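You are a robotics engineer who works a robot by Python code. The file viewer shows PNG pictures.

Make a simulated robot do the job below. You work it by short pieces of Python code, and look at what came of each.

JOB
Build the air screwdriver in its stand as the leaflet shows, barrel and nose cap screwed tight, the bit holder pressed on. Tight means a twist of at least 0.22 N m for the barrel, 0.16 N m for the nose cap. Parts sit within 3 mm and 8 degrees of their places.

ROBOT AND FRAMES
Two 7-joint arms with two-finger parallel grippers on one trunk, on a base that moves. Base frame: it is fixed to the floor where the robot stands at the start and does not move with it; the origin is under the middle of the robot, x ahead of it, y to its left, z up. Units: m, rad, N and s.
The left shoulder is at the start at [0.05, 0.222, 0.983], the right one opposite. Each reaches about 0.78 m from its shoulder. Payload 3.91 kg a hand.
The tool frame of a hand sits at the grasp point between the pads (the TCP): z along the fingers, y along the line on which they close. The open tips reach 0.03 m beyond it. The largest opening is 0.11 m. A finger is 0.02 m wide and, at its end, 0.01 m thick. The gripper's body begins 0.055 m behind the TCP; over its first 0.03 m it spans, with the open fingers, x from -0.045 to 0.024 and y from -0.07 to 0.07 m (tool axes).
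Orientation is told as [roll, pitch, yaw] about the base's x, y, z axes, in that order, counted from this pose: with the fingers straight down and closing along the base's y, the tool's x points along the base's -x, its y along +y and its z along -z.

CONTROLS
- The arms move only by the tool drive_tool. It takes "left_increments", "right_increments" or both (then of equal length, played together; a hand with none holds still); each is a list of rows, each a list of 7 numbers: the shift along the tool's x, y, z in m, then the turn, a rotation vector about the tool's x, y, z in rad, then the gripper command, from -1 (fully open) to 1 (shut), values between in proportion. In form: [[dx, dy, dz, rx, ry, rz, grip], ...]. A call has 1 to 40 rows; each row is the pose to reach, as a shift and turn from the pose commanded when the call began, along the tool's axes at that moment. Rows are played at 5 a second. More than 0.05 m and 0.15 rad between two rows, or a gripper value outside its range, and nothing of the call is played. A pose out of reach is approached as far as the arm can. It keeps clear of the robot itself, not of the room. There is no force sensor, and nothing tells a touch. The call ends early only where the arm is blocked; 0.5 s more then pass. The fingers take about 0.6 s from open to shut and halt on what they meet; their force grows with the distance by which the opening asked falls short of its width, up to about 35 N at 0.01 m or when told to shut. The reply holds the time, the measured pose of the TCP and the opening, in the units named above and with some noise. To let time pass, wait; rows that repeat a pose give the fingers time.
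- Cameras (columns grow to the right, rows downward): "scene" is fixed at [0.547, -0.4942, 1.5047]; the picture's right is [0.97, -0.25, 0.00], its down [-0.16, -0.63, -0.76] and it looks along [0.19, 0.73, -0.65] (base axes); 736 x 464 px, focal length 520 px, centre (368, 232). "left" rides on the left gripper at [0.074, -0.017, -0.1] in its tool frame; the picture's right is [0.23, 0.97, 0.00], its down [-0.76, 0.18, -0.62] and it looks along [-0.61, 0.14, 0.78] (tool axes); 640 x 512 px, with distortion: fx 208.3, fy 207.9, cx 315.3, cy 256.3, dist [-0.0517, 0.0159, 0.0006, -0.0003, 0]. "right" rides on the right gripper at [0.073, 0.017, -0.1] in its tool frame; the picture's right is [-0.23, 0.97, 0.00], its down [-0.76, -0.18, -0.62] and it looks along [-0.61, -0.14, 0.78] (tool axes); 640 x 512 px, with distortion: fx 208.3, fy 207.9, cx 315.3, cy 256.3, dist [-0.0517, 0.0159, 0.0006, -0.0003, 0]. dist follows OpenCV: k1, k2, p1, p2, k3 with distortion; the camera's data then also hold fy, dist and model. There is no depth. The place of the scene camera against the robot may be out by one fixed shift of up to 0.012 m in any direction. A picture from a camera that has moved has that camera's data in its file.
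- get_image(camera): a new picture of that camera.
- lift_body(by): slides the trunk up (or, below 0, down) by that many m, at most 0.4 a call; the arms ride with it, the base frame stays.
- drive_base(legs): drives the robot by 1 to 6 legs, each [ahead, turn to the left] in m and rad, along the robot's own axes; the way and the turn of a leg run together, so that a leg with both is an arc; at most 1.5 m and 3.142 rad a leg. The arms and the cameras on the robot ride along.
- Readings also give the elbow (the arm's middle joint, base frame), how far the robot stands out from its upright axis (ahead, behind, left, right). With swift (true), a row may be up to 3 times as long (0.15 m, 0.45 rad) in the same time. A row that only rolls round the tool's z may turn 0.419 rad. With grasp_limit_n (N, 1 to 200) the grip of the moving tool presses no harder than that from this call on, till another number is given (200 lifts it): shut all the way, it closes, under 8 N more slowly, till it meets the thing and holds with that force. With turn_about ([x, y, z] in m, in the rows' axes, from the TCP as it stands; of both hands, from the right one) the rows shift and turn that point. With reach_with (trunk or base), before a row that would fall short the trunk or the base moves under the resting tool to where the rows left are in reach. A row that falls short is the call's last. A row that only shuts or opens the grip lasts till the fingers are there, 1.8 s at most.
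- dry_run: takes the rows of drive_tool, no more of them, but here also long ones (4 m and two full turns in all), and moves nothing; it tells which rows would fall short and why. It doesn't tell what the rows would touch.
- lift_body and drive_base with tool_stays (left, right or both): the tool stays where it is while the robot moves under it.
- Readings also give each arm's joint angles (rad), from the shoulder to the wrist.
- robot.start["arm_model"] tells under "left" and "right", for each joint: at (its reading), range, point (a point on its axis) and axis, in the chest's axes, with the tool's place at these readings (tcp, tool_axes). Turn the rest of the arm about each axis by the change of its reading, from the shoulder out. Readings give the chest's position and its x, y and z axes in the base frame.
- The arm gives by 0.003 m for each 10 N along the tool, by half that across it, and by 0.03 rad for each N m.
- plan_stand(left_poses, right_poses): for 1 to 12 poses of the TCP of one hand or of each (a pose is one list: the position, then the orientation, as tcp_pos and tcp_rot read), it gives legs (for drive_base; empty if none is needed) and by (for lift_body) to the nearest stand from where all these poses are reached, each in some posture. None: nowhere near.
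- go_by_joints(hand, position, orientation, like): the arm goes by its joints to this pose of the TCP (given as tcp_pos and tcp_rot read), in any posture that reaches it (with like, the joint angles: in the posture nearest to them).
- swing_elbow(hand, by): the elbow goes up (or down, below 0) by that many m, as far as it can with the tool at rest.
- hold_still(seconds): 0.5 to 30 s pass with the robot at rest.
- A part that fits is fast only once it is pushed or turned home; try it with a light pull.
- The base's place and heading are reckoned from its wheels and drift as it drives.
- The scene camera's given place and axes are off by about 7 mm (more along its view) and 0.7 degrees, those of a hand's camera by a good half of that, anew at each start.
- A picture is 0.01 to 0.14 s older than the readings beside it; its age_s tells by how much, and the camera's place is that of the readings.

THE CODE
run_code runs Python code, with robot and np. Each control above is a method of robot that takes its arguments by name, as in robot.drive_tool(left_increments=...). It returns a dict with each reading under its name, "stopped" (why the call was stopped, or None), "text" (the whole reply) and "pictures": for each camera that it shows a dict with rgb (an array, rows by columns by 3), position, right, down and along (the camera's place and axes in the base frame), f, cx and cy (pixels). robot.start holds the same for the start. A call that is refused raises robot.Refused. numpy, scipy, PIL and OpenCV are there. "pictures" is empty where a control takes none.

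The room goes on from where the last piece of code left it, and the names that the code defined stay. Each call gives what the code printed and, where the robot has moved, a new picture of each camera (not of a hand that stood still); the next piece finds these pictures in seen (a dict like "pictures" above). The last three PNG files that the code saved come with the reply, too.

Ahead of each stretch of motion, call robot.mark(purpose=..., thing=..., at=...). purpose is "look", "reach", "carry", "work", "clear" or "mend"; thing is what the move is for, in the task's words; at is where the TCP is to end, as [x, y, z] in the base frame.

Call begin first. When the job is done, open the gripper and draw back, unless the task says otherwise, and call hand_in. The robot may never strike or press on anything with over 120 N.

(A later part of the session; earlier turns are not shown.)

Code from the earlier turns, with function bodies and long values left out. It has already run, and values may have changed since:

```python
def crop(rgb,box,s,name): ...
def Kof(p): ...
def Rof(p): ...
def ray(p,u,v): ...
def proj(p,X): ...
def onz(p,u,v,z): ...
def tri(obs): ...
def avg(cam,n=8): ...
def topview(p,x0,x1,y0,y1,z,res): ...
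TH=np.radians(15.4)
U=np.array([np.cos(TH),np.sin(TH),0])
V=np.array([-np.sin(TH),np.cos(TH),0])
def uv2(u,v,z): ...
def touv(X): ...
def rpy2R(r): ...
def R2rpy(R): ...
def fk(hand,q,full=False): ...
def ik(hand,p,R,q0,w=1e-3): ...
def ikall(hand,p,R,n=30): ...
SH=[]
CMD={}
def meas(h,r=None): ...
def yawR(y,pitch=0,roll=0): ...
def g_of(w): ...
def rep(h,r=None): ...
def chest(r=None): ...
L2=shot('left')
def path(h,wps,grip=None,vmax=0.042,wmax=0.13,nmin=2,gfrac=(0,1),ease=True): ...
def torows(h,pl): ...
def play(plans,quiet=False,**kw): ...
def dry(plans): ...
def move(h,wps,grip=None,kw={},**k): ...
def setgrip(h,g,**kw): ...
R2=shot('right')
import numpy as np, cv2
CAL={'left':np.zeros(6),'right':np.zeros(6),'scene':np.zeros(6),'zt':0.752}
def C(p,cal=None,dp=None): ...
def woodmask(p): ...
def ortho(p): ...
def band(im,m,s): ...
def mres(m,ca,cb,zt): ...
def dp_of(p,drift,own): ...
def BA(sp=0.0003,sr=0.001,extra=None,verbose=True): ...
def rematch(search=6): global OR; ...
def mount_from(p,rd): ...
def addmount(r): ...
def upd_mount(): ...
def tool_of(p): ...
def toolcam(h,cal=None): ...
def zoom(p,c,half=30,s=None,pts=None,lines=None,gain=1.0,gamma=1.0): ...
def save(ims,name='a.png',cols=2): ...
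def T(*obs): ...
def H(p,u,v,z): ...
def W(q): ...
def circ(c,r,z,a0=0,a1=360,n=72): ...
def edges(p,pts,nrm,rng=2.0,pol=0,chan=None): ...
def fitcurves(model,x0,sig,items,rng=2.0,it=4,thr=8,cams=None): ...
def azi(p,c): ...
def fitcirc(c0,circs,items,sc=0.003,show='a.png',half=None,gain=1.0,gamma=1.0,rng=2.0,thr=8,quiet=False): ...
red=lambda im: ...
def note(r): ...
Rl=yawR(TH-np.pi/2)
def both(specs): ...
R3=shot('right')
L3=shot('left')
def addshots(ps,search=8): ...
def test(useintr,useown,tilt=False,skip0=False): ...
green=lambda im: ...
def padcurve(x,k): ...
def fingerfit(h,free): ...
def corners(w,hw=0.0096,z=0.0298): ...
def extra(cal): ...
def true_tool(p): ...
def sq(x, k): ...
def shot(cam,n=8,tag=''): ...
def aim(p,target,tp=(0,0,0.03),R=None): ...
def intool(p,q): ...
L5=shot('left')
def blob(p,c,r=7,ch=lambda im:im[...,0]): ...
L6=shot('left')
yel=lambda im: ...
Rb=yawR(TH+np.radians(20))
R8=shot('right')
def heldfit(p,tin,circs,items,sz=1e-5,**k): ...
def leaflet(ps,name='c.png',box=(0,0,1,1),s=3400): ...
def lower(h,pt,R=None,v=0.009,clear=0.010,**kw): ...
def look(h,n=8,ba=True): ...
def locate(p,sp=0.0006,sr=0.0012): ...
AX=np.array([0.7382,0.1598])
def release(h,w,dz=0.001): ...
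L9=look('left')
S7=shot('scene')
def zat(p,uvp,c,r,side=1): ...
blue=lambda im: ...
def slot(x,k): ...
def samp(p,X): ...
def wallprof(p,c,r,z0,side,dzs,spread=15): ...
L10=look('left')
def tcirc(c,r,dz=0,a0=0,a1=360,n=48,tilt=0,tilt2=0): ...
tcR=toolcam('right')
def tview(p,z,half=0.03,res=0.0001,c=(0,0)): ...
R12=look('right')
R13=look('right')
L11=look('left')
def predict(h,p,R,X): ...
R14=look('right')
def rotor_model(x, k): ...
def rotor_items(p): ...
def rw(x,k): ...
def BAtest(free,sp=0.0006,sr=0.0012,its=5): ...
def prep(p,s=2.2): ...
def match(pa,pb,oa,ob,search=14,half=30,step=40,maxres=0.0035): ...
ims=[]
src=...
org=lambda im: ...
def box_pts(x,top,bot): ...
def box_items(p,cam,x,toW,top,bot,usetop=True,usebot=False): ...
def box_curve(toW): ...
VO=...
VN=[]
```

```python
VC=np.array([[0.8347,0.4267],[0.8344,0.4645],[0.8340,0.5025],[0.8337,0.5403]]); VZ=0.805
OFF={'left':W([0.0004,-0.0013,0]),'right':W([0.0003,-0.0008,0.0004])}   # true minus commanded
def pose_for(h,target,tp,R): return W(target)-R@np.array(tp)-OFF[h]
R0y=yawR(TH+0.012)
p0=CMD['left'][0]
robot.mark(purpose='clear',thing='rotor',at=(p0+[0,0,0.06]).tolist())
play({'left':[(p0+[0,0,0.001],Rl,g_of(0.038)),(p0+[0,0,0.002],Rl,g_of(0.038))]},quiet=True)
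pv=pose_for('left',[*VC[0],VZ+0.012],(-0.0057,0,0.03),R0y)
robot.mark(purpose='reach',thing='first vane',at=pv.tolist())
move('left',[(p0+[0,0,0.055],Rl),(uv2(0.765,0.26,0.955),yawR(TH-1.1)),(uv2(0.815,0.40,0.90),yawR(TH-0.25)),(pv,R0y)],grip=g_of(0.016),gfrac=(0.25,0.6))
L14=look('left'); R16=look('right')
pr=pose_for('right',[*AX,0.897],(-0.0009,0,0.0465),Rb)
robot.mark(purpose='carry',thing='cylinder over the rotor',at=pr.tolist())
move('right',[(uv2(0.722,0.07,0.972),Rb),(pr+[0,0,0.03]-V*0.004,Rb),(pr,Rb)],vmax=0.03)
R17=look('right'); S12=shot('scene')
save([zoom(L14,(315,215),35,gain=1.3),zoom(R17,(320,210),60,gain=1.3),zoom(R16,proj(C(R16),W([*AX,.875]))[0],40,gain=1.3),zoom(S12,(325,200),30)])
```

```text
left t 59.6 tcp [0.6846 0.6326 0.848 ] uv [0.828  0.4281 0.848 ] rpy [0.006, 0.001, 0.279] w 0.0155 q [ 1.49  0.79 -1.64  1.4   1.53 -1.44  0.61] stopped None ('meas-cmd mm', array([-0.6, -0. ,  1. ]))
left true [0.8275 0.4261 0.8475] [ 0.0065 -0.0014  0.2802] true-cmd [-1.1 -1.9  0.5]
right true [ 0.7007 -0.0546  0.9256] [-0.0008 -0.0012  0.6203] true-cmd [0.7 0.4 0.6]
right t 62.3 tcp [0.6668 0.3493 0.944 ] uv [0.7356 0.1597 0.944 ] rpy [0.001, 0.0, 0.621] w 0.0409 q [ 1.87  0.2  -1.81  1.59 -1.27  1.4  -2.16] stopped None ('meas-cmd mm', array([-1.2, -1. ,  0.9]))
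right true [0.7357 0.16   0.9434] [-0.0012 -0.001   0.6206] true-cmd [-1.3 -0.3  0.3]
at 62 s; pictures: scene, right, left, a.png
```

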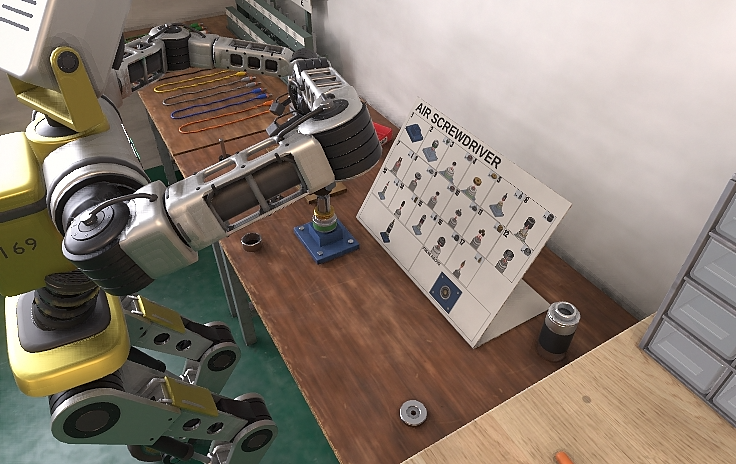

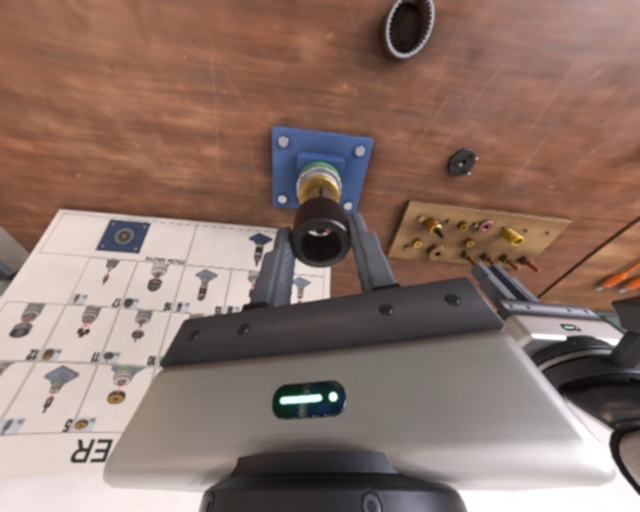

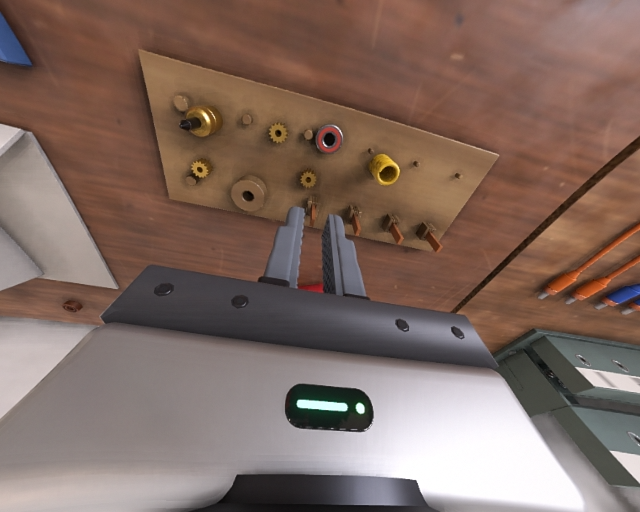

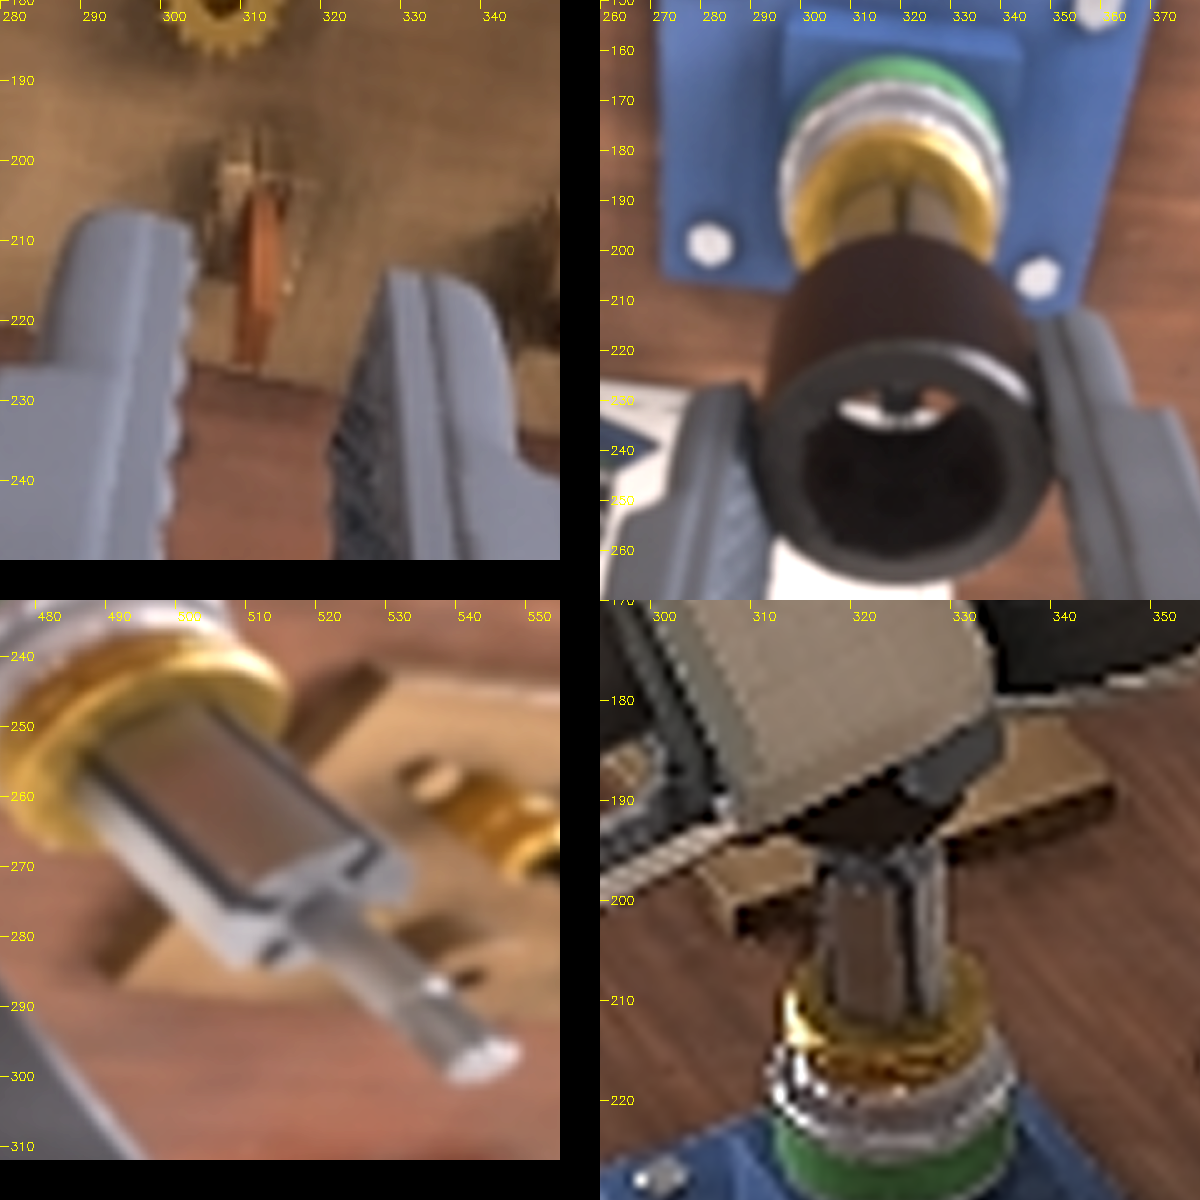

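```python
def cylm(x,k):
    if k[0]=='i': return tcirc(x[:3],x[3],0,k[1],k[2],30)
    if k[0]=='o': return tcirc(x[:3],x[4],0.0005,k[1],k[2],30)
    if k[0]=='b': return tcirc(x[:3],x[4],x[5]-0.0008,k[1],k[2],30)
    return tcirc(x[:3],x[3],x[5]-0.0005,k[1],k[2],20)
for p in (R13,R14,R16,R17):
    its=[(p,('i',-60,60),0),(p,('o',125,235),0),(p,('b',-45,70),0)]+([(p,('ib',165,225),0)] if p is not R13 else [])
    x,sd,rms=fitcurves(cylm,[-.0005,0,.0105,.014,.0205,.036],[.002,.002,.0007,2e-4,2e-4,.0007],its,cams=[tcR]*4,thr=3); print(p['id'],(x*1000).round(2),(sd*1000).round(2),rms)
cin=x.copy()
x=fitcirc(AX,[(0.0256,0.8086,1e-4,4e-4),(0.0248,0.8201,1e-4,4e-4)],[(R17,0,(-55,55),-1,green),(R17,1,(-45,45),1,green)],show=None)
def sil(p,c,r,z0,z1,s,n=14):
    q=touv(C(p)['position']); d=np.hypot(*(q[:2]-c[:2])); a=np.radians(azi(p,c))+s*np.arccos(r/d)
    return W(np.c_[np.tile(np.array(c[:2])+r*np.array([np.cos(a),np.sin(a)]),(n,1)),np.linspace(z0,z1,n)])
m=lambda x,k: sil(SH[k[0]],x[:2],x[2],k[2],k[3],k[1])
its=[(p,(p['id'],s,*zz),0) for p,zz in ((R16,(0.858,0.876)),(S12,(0.855,0.876)),(R17,(0.848,0.862))) for s in(-1,1)]
x,sd,rms=fitcurves(m,[*AX,.0131],[.002,.002,.0003],its,thr=3); print(x,sd*1000,rms)
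t,R=true_tool(R17); print('cyl bottom',touv(t+R@np.array([cin[0],cin[1],cin[2]+cin[5]])))
print('sun top',T((R16,543.5,297.8),(S7,0,0)) if False else zat(R16,(543.5,297.8),AX,0.00001))
save([zoom(R17,(320,225),45,gain=1.5,lines=[proj(tcR,cylm(cin,k)) for k in (('i',-60,60),('o',125,235),('b',-45,70),('ib',165,225))]),zoom(R16,(515,270),35,lines=[proj(C(R16),m(x,i[1])) for i in its[:2]]+[proj(C(R16),circ(AX,0.0131,0.8797)),proj(C(R16),circ(AX,0.0042,0.9085,n=24))])])
```

```text
35 [-0.37 -0.15  9.58 14.34 20.97 35.65] [0.8  0.17 1.17 0.16 0.27 0.61] [(0.25, 30), (0.1, 30), (0.07, 30)]
39 [ 0.2  -0.12 10.48 14.08 20.57 34.73] [0.41 0.1  0.57 0.12 0.12 0.42] [(0.2, 30), (0.04, 29), (0.05, 30), (0.1, 20)]
44 [ 0.19 -0.12 10.5  14.07 20.57 34.69] [0.41 0.1  0.57 0.12 0.12 0.42] [(0.23, 30), (0.06, 29), (0.05, 30), (0.15, 20)]
45 [ 0.34 -0.18 10.54 13.91 20.72 33.91] [0.44 0.11 0.62 0.13 0.14 0.46] [(0.53, 28), (0.08, 30), (0.15, 29), (0.26, 20)]
centre [0.738  0.1604] sd [0.18 0.17] | dia,z [(np.float64(51.62), np.float64(0.8085), np.float64(0.41)), (np.float64(49.49), np.float64(0.8203), np.float64(0.46))] [(0.22, 28), (0.13, 48)]
[0.7395 0.1614 0.013 ] [0.1779 0.3019 0.074 ] [(0.05, 10), (0.04, 14), (0.49, 14), (0.14, 14), (1.07, 3), (0.15, 5)]
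cyl bottom [0.7355 0.1596 0.8989]
sun top 0.9098727911282324
at 62 s; pictures: a.png
```

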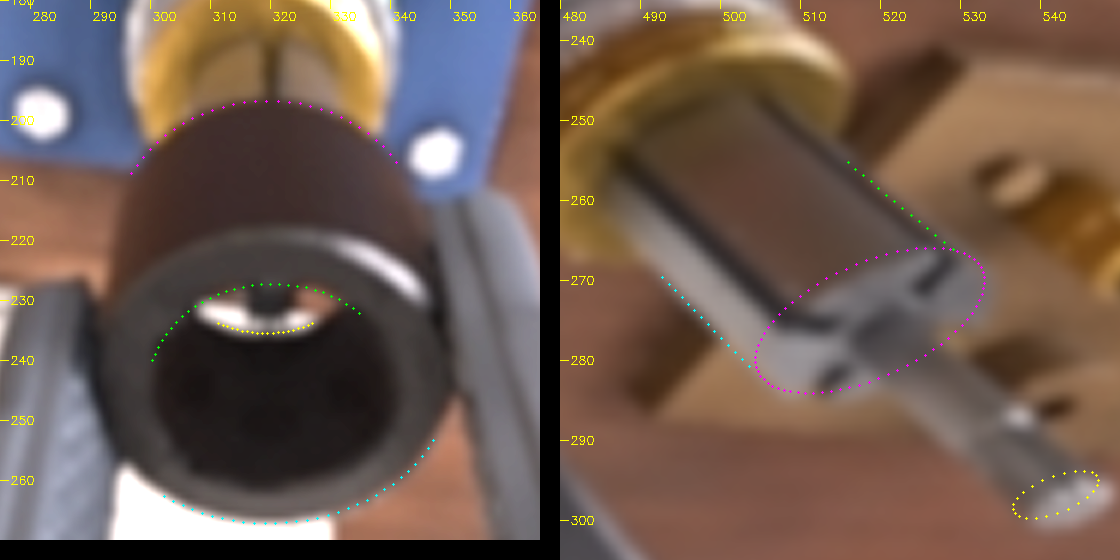

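```python
AX=np.array([0.7382,0.1600])
cb_=np.array([0.0002,-0.0001,0.0455])
pt=aim(R17,[AX[0]-0.0004,AX[1],0.8845],cb_)
move('right',[(pt,Rb)],vmax=0.008)
R18=look('right'); t,R=true_tool(R18); print(touv(t+R@cb_))
```

```text
right t 63.1 tcp [0.67   0.3509 0.9304] uv [0.7391 0.1604 0.9304] rpy [0.0, 0.0, 0.62] w 0.0409 q [ 1.85  0.2  -1.82  1.58 -1.3   1.38 -2.16] stopped None ('meas-cmd mm', array([-0.1, -0.2,  0.7]))
right true [0.7386 0.1601 0.931 ] [-0.0005 -0.0026  0.62  ] true-cmd [-0.7 -0.4  1.2]
[0.7385 0.16   0.8855]
at 63 s; pictures: scene, right
```

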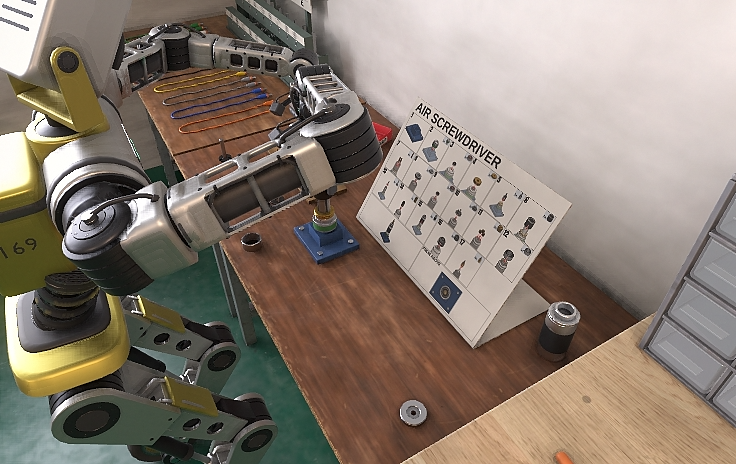

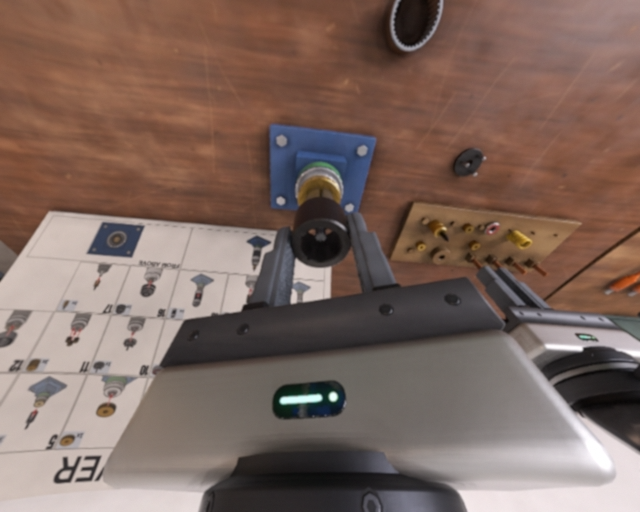

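```python
def vanefit(x0,ps,sig=(.001,.001,.0005,.03,.0003,.0003,.02,.02),depth=0.018,toW=W,cams=None,rng=1.3,show=False):
    x0=np.array(x0,float); cams=cams or [C(p) for p in ps]
    its=[]; cs=[]
    for p,c in zip(ps,cams):
        ii=[i[:3] for i in box_items(p,c,x0,toW,0,depth)]; its+=ii; cs+=[c]*len(ii)
    x,sd,rms=fitcurves(box_curve(toW),x0,sig,its,rng=rng,thr=6,cams=cs)
    print('vane',(x*1000).round(2),(sd*1000).round(2),np.median([r[0] for r in rms if r[0] is not None]))
    ims=[zoom(p,proj(c,toW(x[:3]))[0]-[0,4],15,s=10,gain=1.5,lines=[proj(c,box_curve(toW)(x,i[1])) for i in its if i[0] is p]) for p,c in zip(ps,cams)]
    return x,ims
allim=[];VX=[]
for k,ps in enumerate(((L14,L10,L9),(L14,L10,L9),(L14,L6),(L14,L5,L3))):
    x,ims=vanefit([*VC[k],VZ,0.013,.0063,.003,0,0],ps); VX.append(x); allim+=ims
save(allim,'b.png',cols=6)
pt=aim(R18,[AX[0]-0.0002,AX[1],0.8442],cb_)
pv=aim(L14,[*VX[0][:2],VZ-0.012],(-0.0057,0,0.03))
pl=both({'right':dict(wps=[(pt,Rb)],vmax=0.008),'left':dict(wps=[(np.r_[pv[:2],pv[2]+0.014],R0y),(pv,R0y)],vmax=0.008)})
robot.mark(purpose='carry',thing='cylinder onto the brass plate (right); left reaches the first vane',at=pt.tolist())
play(pl)
R19=look('right'); t,R=true_tool(R19); print(touv(t+R@cb_)); L15=look('left'); print(intool(L15,VX[0][:3])*1000)
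save([zoom(R19,(320,225),45,gain=1.5),zoom(L15,(315,225),30,gain=1.3)])
```

```text
vane [835.11 426.77 805.13  -8.96   6.43   2.84   3.08   5.81] [ 0.12  0.07  0.35 24.48  0.18  0.13 14.19 10.61] 0.155
vane [834.55 464.68 804.79  -9.44   6.64   3.05  16.86   8.14] [ 0.09  0.11  0.34 22.94  0.15  0.17 15.52 16.15] 0.16
vane [834.11 502.58 804.92  10.76   6.47   2.72  -2.22  -0.9 ] [ 0.19  0.11  0.26 26.25  0.3   0.2  16.48 12.93] 0.09
vane [833.87 540.45 804.89 125.98   6.09   2.68  11.41 -29.53] [ 0.13  0.09  0.18 52.12  0.19  0.2  14.67 12.76] 0.155
right t 65.1 tcp [0.669  0.3523 0.8915] uv [0.7385 0.162  0.8915] rpy [0.001, 0.0, 0.62] w 0.0409 q [ 1.78  0.18 -1.88  1.58 -1.36  1.3  -2.15] stopped None ('meas-cmd mm', array([-0.5,  1.4,  3. ]))
left t 65.1 tcp [0.6863 0.6317 0.8233] uv [0.8294 0.4268 0.8233] rpy [0.005, 0.0, 0.279] w 0.0155 q [ 1.44  0.77 -1.65  1.36  1.51 -1.39  0.6 ] stopped None ('meas-cmd mm', array([-0.6, -1.8,  0.8]))
right true [0.7384 0.1604 0.8918] [ 0.0004 -0.0012  0.6204] true-cmd [-0.3 -0.1  3.4]
[0.7383 0.1603 0.8463]
left true [0.83   0.4262 0.8232] [0.0066 0.0001 0.2796] true-cmd [-0.4 -2.2  0.8]
[-5.0806  0.3852 18.1041]
at 65 s; pictures: scene, right, left, b.png, a.png
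```

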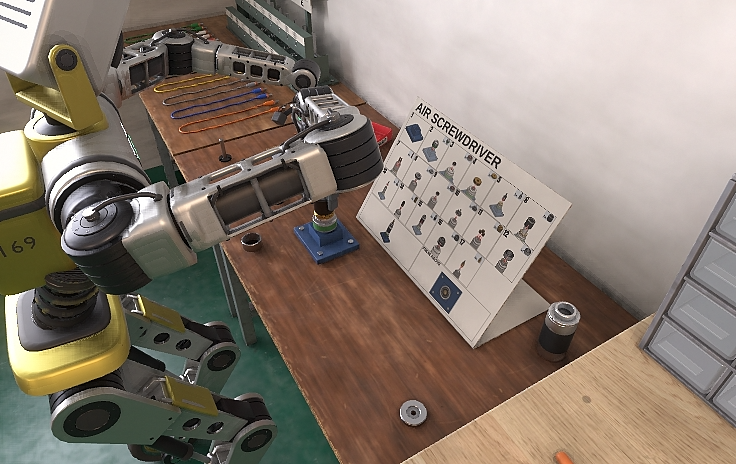

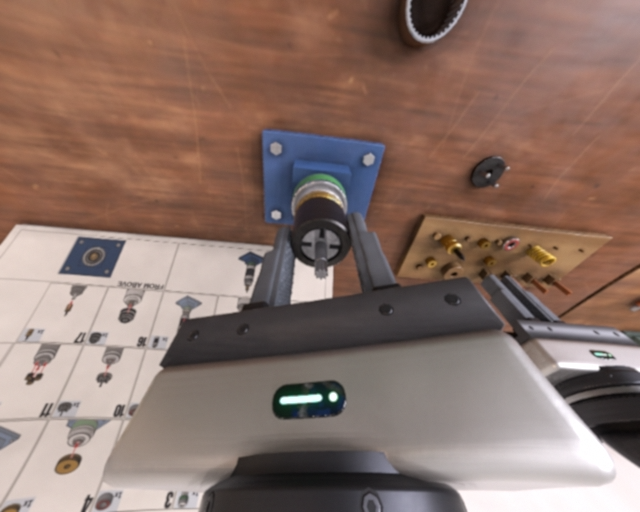

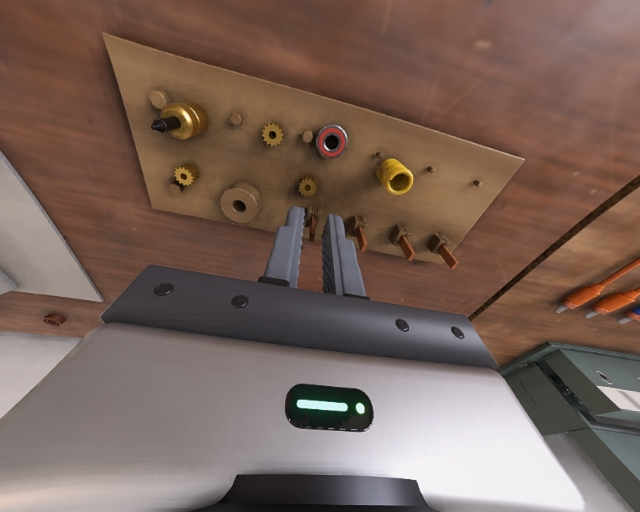

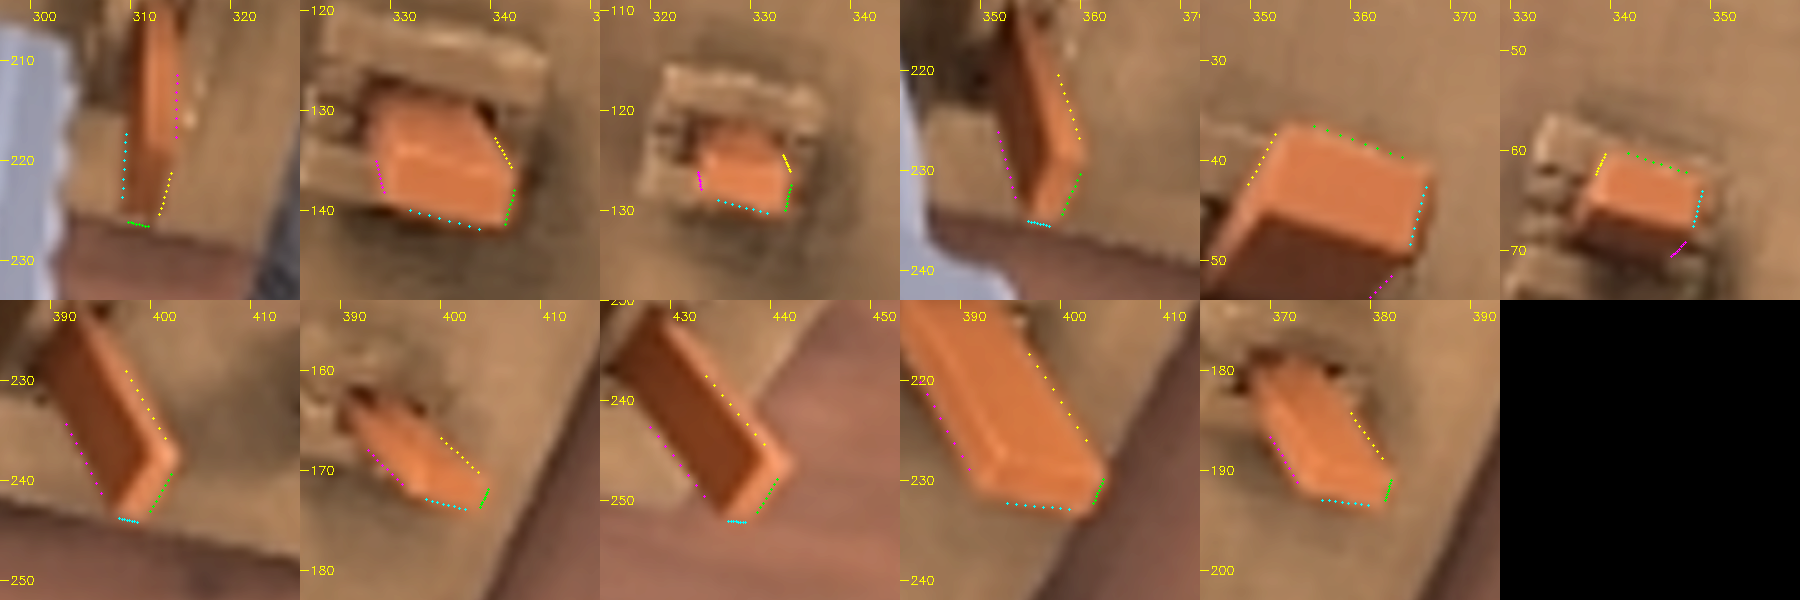

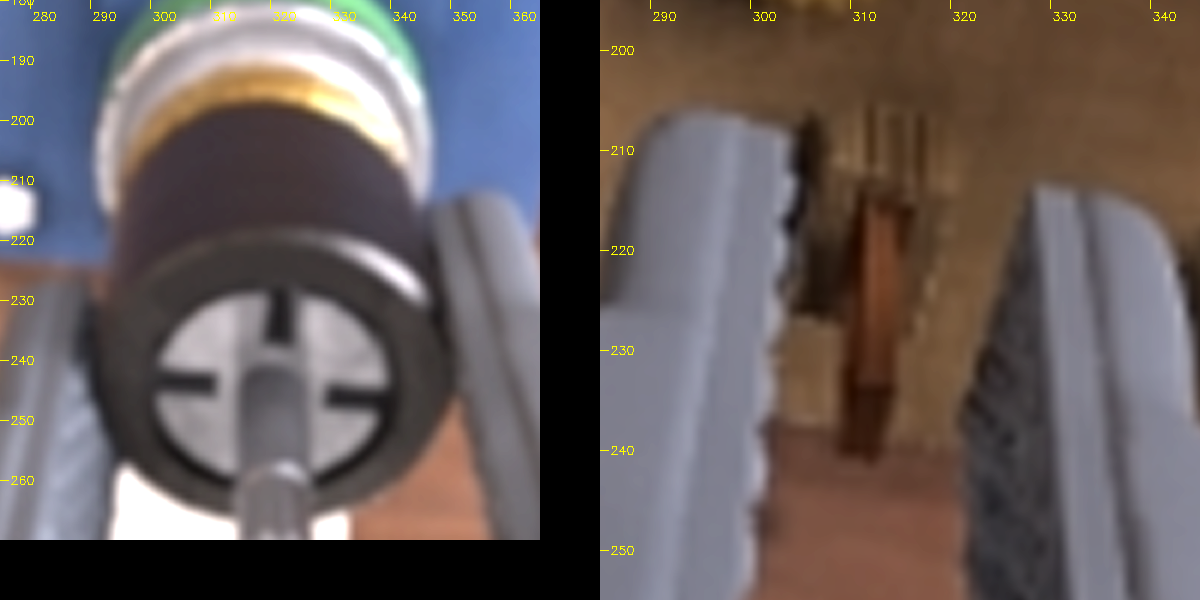

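```python
c,e=T((R2,204.5,220),(R3,128.7,219.3),(R8,133,173.5),(R14,124,131.5)); print(c,e)
FP=fitcirc(c,[(0.0205,0.769,.002,.003),(0.011,0.769,.002,.003)],[(p,0,(100,260),-1,blue) for p in (R2,R3,R8,R14)]+[(p,1,(-90,90),1,blue) for p in (R2,R3,R8,R14)],rng=3,thr=5,show='b.png')
robot.mark(purpose='reach',thing='first vane',at=CMD['left'][0].tolist())
setgrip('left',1.0,grasp_limit_n=12)
p0=CMD['right'][0]
robot.mark(purpose='clear',thing='cylinder',at=(p0+[0,0,0.06]).tolist())
play({'right':[(p0+[0,0,0.002],Rb,g_of(0.058)),(p0+[0,0,0.003],Rb,g_of(0.058))]},quiet=True)
Rf=yawR(TH-np.radians(20))
pf=pose_for('right',[FP[0],FP[1],CAL['zt']+0.003],(0,0,0.03),Rf)
pl=both({'right':dict(wps=[(p0+[0,0,0.058],Rb),(uv2(0.725,0.06,0.955),yawR(TH+0.2)),(pf+[0,0,0.05]+V*0.015,Rf),(pf,Rf)]),
         'left':dict(wps=[(CMD['left'][0]+[0,0,0.03],R0y),(uv2(0.80,0.40,0.92),R0y)],vmax=0.012)})
d=dry(pl); print(len(pl['left']),d); assert 'every row' in d
robot.mark(purpose='reach',thing='front plate (right); left lifts the first vane',at=pf.tolist())
play(pl)
R20=look('right'); L16=look('left')
x=fitcirc(FP,[(FP[2],FP[3],1e-4,3e-4),(FP[4],FP[5],1e-4,3e-4)],[(R20,0,(100,260),-1,blue),(R20,1,(-90,90),1,blue)],show=None,thr=4); print(intool(R20,[x[0],x[1],FP[3]])*1000)
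save([zoom(R20,(320,225),45,gain=1.2),zoom(L16,(315,225),30,gain=1.3)])
```

```text
[ 0.6754 -0.2791  0.766 ] [0.0006, 0.0003, 0.0007, 0.0002]
centre [ 0.6755 -0.2787] sd [0.04 0.12] | dia,z [(np.float64(40.54), np.float64(0.7697), np.float64(0.15)), (np.float64(22.6), np.float64(0.7693), np.float64(0.18))] [(0.12, 48), (0.06, 48), (0.06, 48), (0.13, 48), (0.12, 41), (0.13, 45), (0.11, 48), (0.06, 48)]
left t 66.7 tcp [0.6861 0.6321 0.8234] uv [0.8293 0.4272 0.8234] rpy [0.0, 0.001, 0.28] w 0.0022 q [ 1.44  0.78 -1.64  1.36  1.51 -1.39  0.59] stopped None ('meas-cmd mm', array([-0.8, -1.4,  0.9]))
16 every row is in reach
right t 71.3 tcp [ 0.7253 -0.0887  0.7921] uv [ 0.6757 -0.2781  0.7921] rpy [0.002, 0.003, -0.077] w 0.058 q [ 1.78  1.44 -2.18  1.83 -1.65  1.17 -2.39] stopped None ('meas-cmd mm', array([ 0.6, -0. ,  0. ]))
left t 71.3 tcp [0.6645 0.5965 0.9192] uv [0.799  0.3986 0.9192] rpy [0.0, 0.001, 0.28] w 0.0023 q [ 1.64  0.83 -1.62  1.59  1.62 -1.57  0.75] stopped None ('meas-cmd mm', array([-0.6, -1.6, -0.8]))
right true [ 0.6766 -0.2779  0.7925] [-0.001   0.0011 -0.0771] true-cmd [1.5 0.  0.4]
left true [0.7988 0.3981 0.9202] [ 0.0012 -0.      0.279 ] true-cmd [-1.2 -1.9  0.2]
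centre [ 0.6753 -0.2786] sd [0.15 0.1 ] | dia,z [(np.float64(41.07), np.float64(0.7698), np.float64(0.27)), (np.float64(22.41), np.float64(0.7693), np.float64(0.26))] [(0.09, 48), (0.08, 48)]
[ 0.9938 -1.04   22.8028]
at 71 s; pictures: scene, right, left, b.png, a.png
```

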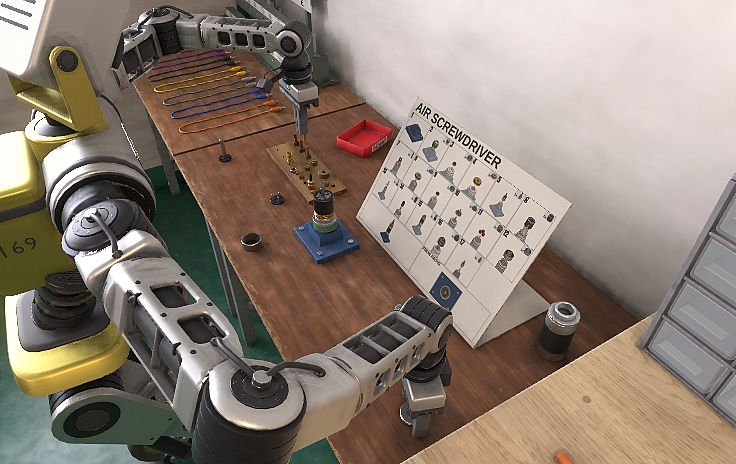

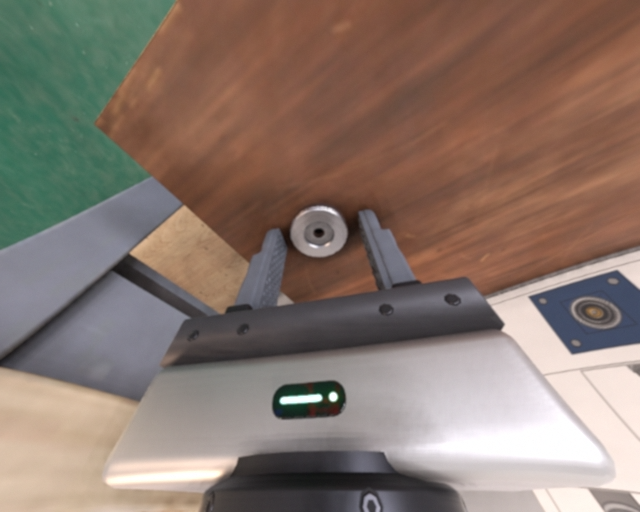

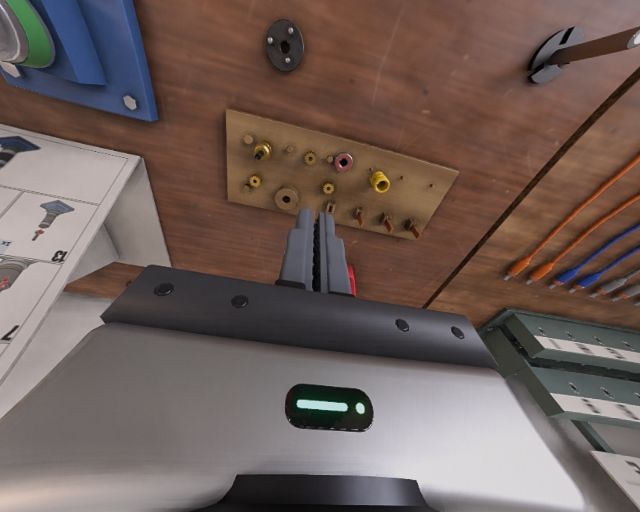

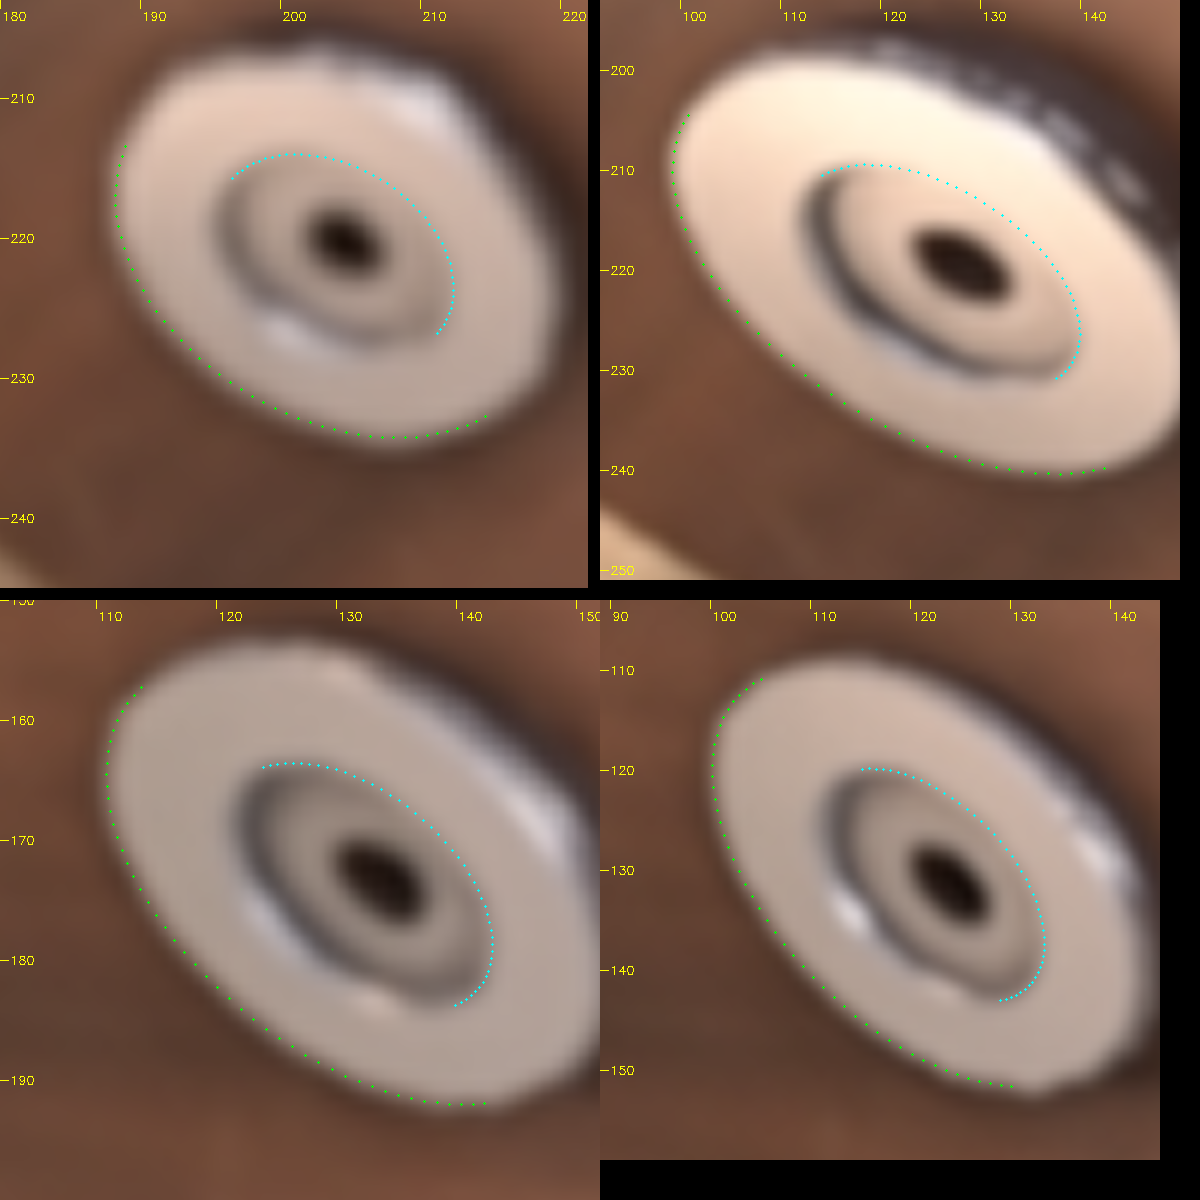

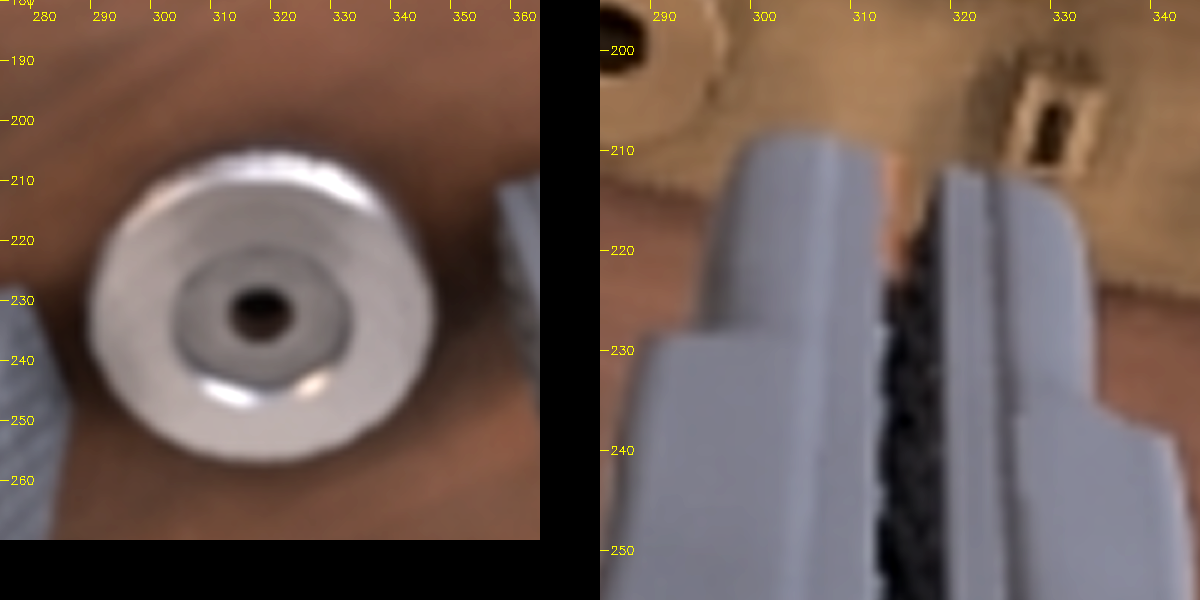

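```python
setgrip('right',1.0,grasp_limit_n=15)
RWAIT=uv2(0.705,-0.08,0.955); print(predict('right',RWAIT,Rb,W([[*AX,0.88],[*AX,0.91]])))
vb=np.array([-0.0051,0,0.053])
pt=pose_for('left',[AX[0]-0.0100,AX[1],0.893],vb,R0y)
pl=both({'right':dict(wps=[(CMD['right'][0]+[0,0,0.04]+V*0.015,Rf),(uv2(0.695,-0.15,0.93),yawR(TH+0.1)),(RWAIT,Rb)]),
         'left':dict(wps=[(uv2(0.745,0.26,0.975),R0y),(pt+[0,0,0.025]-U*0.004+V*0.005,R0y),(pt,R0y)],vmax=0.03)})
d=dry(pl); print(len(pl['left']),d); assert 'every row' in d
robot.mark(purpose='carry',thing='first vane to the rotor (left); right lifts the front plate',at=pt.tolist())
play(pl)
L17=look('left'); R21=look('right')
save([zoom(L17,(315,210),30,gain=1.3),zoom(R21,proj(C(R21),W([*AX,.895]))[0],30,gain=1.3)])
```

```text
right t 72.8 tcp [ 0.7254 -0.0887  0.7923] uv [ 0.6758 -0.2781  0.7923] rpy [0.002, 0.003, -0.077] w 0.0411 q [ 1.78  1.44 -2.18  1.83 -1.65  1.17 -2.39] stopped None ('meas-cmd mm', array([ 0.7, -0. ,  0.2]))
[[521.8454 256.6326]
 [544.3221 274.6779]]
12 every row is in reach
right t 75.7 tcp [0.7012 0.1105 0.9577] uv [ 0.7054 -0.0797  0.9577] rpy [0.0, 0.002, 0.619] w 0.0411 q [ 1.98  1.   -1.88  2.03 -1.36  1.51 -2.49] stopped None ('meas-cmd mm', array([0.3, 0.4, 2.7]))
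left t 75.7 tcp [0.6551 0.3473 0.9454] uv [0.7238 0.1609 0.9454] rpy [0.0, 0.001, 0.28] w 0.0023 q [ 1.68  0.29 -1.57  1.69  1.68 -1.59  1.4 ] stopped None ('meas-cmd mm', array([ 1.2, -0.1, -0.6]))
left true [0.7228 0.1601 0.9456] [-0.0004  0.0009  0.2786] true-cmd [ 0.1 -1.1 -0.4]
right true [ 0.7049 -0.0797  0.957 ] [-0.0008  0.0009  0.6185] true-cmd [-0.1  0.3  2. ]
at 76 s; pictures: scene, right, left, a.png
```

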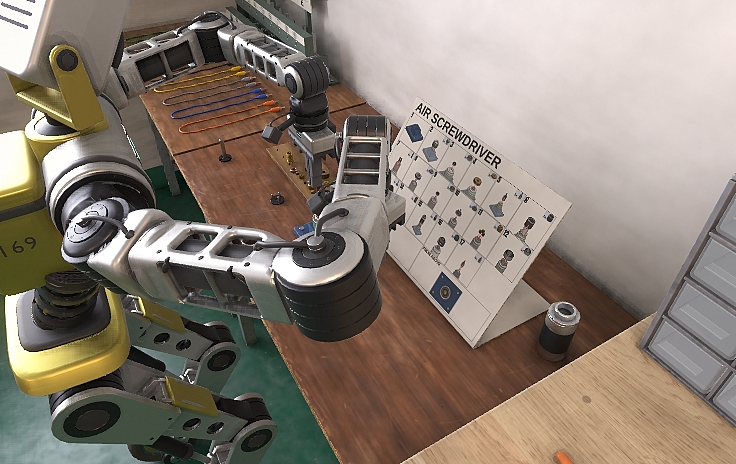

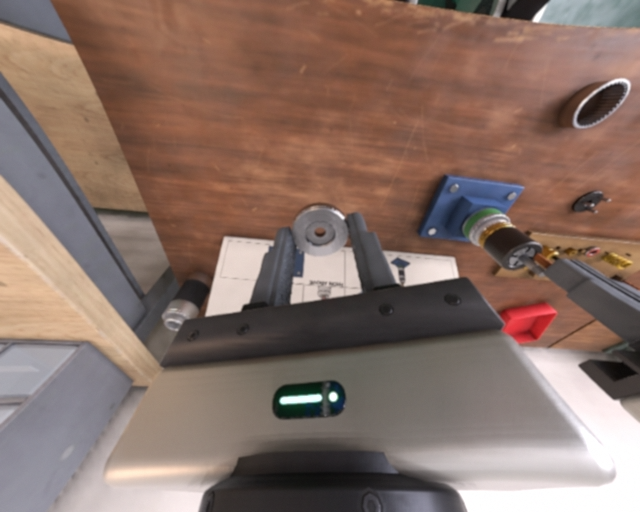

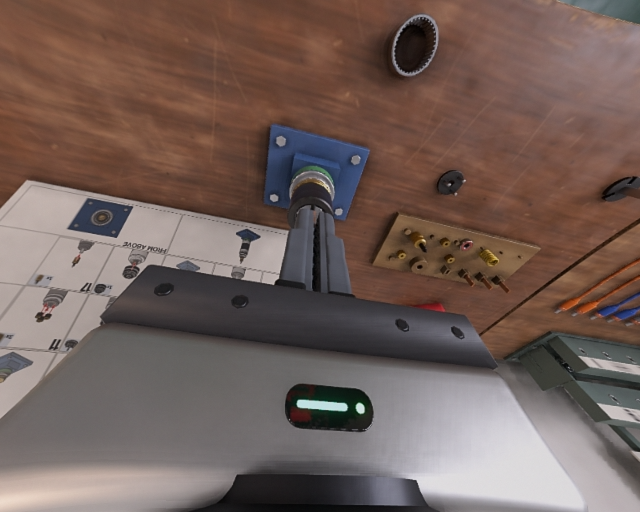

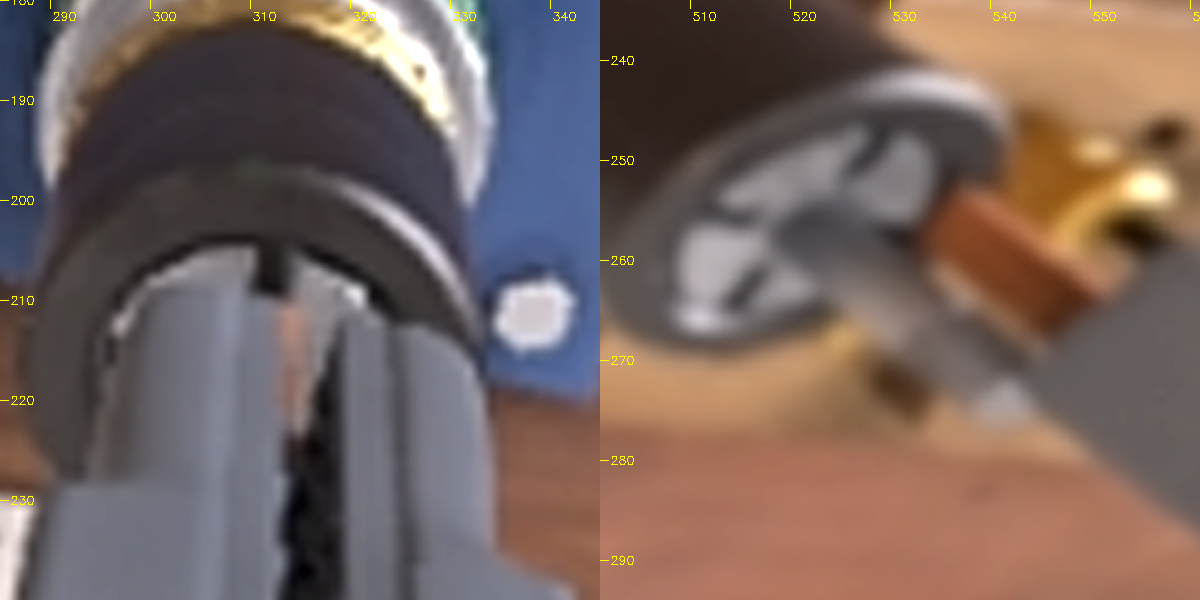

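```python
def rotw(x,k):  # x: u,v,z,yaw, bore centre u,v, z
    if k[0]=='t': return circ(x[:2],0.0131,x[2],k[1],k[2],16)
    if k[0]=='c': return circ(x[4:6],0.0205,x[6]-0.0005,k[1],k[2],24)
    if k[0]=='i': return circ(x[4:6],0.0141,x[6]-0.0003,k[1],k[2],24)
    a=x[3]+k[1]*np.pi/2; n=np.array([np.cos(a),np.sin(a),0]); t=np.array([-n[1],n[0],0])
    if k[0]=='s': return W(x[:3]+np.linspace(k[3],k[4],6)[:,None]*n+k[2]*0.00195*t)
    return W(x[:3]+0.0061*n+np.linspace(-.0012,.0012,5)[:,None]*t)
def slots(p,ks,r0=.0075,r1=.0115): return [(p,('s',k,s,r0,r1),0) for k in ks for s in(-1,1)]
RT0=[*AX,0.8797,0.0,*AX,0.8812]; sg=[.001,.001,.0003,.05,.001,.001,.0003]
for name,its in (('R19',slots(R19,(1,2,3))+[(R19,('r',k),0) for k in (1,2,3)]),('R21',slots(R21,(0,2,3))),('L17',slots(L17,(2,),.0105,.0128)+[(L17,('t',a,b),0) for a,b in ((125,168),(192,235))]),
   ('R21+L17',slots(R21,(0,2,3))+slots(L17,(2,),.0105,.0128)+[(L17,('t',a,b),0) for a,b in ((125,168),(192,235))]+[(R21,('c',-20,60),0),(L17,('c',120,220),0)])):
    x,sd,rms=fitcurves(rotw,RT0,sg,its,thr=5,rng=1.5); print(name,(x*1000).round(2),(sd*1000).round(2),[r[0] for r in rms])
RT=x; rits=its
def heldvane(pL,pR,tin,rng=1.5):
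    """tin: bottom centre in the tool; fit of the lower end; returns bench coordinates"""
    t,R=true_tool(pL); c=touv(t+R@tin); top=touv(t+R@(tin-[0,0,0.035])); yaw=R2rpy(R)[2]-TH
    def pts(x): # bottom centre, lean
        xx=np.r_[x[:3]+[x[3]*0.035,x[4]*0.035,0.035],yaw,.0064,.0029,-x[3],-x[4]]; return xx
    x0=np.r_[c,(top-c)[:2]/0.035]
    m=lambda x,k: box_curve(W)(pts(x),k)
    its=[i[:3] for i in box_items(pR,C(pR),pts(x0),W,0.017,0.035,usetop=False,usebot=True)]
    # left camera: the near face's right edge and bottom edge
    P_=W(box_pts(pts(x0),0.022,0.035)); tp=(P_-t)@R; near=[i for i in range(4,8) if tp[i,0]>tp[4:,0].mean()]; rgt=max(near,key=lambda i:tp[i,1]); lf=min(near,key=lambda i:tp[i,1])
    m2=lambda x,k: m(x,k) if len(k)==4 else m(x,k[:4])[:4]
    its+=[(pL,(rgt-4,rgt,0.02,0.035),0),(pL,(rgt,lf,0.02,0.035,'h'),0)]
    x,sd,rms=fitcurves(m2,x0,[.001,.001,.0006,.015,.015],its,thr=4,rng=rng)
    print('vane bottom',(x*1000).round(2),(sd*1000).round(2),[r[0] for r in rms],'in tool',(intool(pL,x[:3])*1000).round(2))
    return x,{id(p):[proj(C(p),m2(x,i[1])) for i in its if i[0] is p] for p in (pL,pR)}
vx,vl=heldvane(L17,R21,vb)
save([zoom(p,c,20,gain=1.3,lines=vl[id(p)]+[proj(C(p),rotw(RT,i[1])) for i in rits if i[0] is p]) for p,c in ((L17,(313,210)),(R21,(532,258)))])
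```

```text
R19 [739.31 160.26 879.73   8.55 738.2  160.   881.2 ] [0.22 0.11 0.3  9.45 1.   1.   0.3 ] [0.3, 0.4, 0.32, 0.3, 0.44, 0.36, 0.35, 0.16, 0.27]
R21 [738.76 162.16 879.84  20.11 738.2  160.   881.2 ] [ 0.38  0.53  0.34 20.95  1.    1.    0.3 ] [0.1, None, 0.16, 0.17, 0.36, 0.32]
L17 [738.89 160.44 879.72  40.13 738.2  160.   881.2 ] [ 0.17  0.15  0.3  20.22  1.    1.    0.3 ] [0.41, 0.24, 0.2, 0.04]
R21+L17 [738.25 160.27 881.08  21.66 738.28 159.45 881.92] [ 0.12  0.14  0.17 12.82  0.18  0.21  0.27] [0.14, 0.08, 0.06, 0.27, 0.16, 0.54, 0.54, 0.06, 0.16, 0.08, 0.24, 0.48]
vane bottom [728.32 158.93 891.2    8.14   0.85] [ 0.27  0.19  0.26 16.16 14.25] [0.8, 0.18, 0.73, 0.05, 0.34] in tool [-5.57 -1.21 54.35]
at 76 s; pictures: a.png
```

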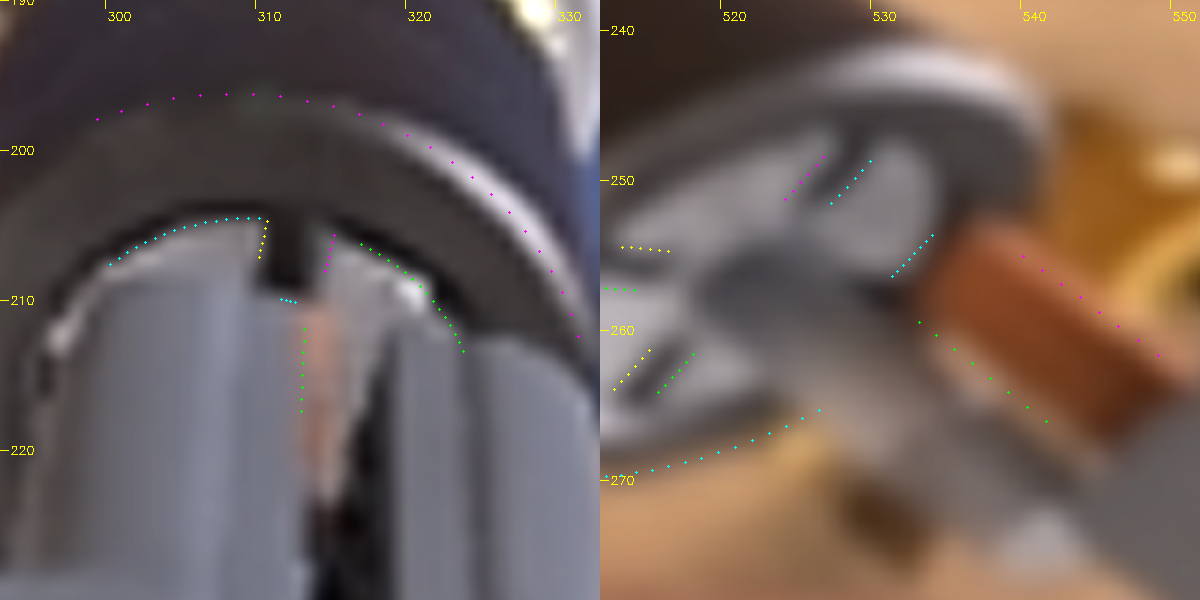

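```python
rmb=lambda im: im[...,0]-im[...,2]
rmg=lambda im: 2*(im[...,0]-im[...,1])
def heldvane(pL,pR,tin,rng=1.5,chR=None):
    t,R=true_tool(pL); c=touv(t+R@tin); yaw=R2rpy(R)[2]-TH
    def pts(x): # x: bottom centre in the tool, lean about y
        b=touv(t+R@x[:3]); top=touv(t+R@(x[:3]+np.array([x[3],0,-1])*0.035)); return np.r_[top,yaw,.0064,.0029,(b-top)[:2]/0.035]
    x0=np.r_[tin,0]
    m=lambda x,k: box_curve(W)(pts(x),k)
    its=[i[:3]+(rmg,) for i in box_items(pR,C(pR),pts(x0),W,0.017,0.035,usetop=False,usebot=True)] if pR is not None else []
    P_=W(box_pts(pts(x0),0.022,0.035)); tp=(P_-t)@R; near=[i for i in range(4,8) if tp[i,0]>tp[4:,0].mean()]; rgt=max(near,key=lambda i:tp[i,1]); lf=min(near,key=lambda i:tp[i,1])
    m2=lambda x,k: m(x,k) if len(k)==4 else m(x,k[:4])[:3]
    its+=[(pL,(rgt-4,rgt,0.024,0.035),0),(pL,(rgt,lf,0.02,0.035,'h'),0,rmb)]
    x,sd,rms=fitcurves(m2,x0,[.001,.0001,.0008,.015],its,thr=3,rng=rng)
    b=touv(t+R@x[:3]); print('vane in tool',(x*1000).round(2),(sd*1000).round(2),[r[0] for r in rms],'bottom',b)
    return x,{id(p):[proj(C(p),m2(x,i[1])) for i in its if i[0] is p] for p in (pL,pR)}
vx,vl=heldvane(L17,R21,np.array([-.0051,0,.054]),rng=1.0)
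sl=RT[:2]+0.0100*np.array([np.cos(RT[3]+np.pi),np.sin(RT[3]+np.pi)]); print('slot',sl)
save([zoom(p,c,15,gain=1.3,lines=vl[id(p)]) for p,c in ((L17,(313,210)),(R21,(538,258)))])
```

```text
vane in tool [-4.66  0.05 53.83 12.75] [ 0.21  0.11  0.22 19.54] [0.86, 0.07, 0.14, 0.25, 0.39] bottom [0.7274 0.1602 0.8917]
slot [0.7283 0.1601]
at 76 s; pictures: a.png
```

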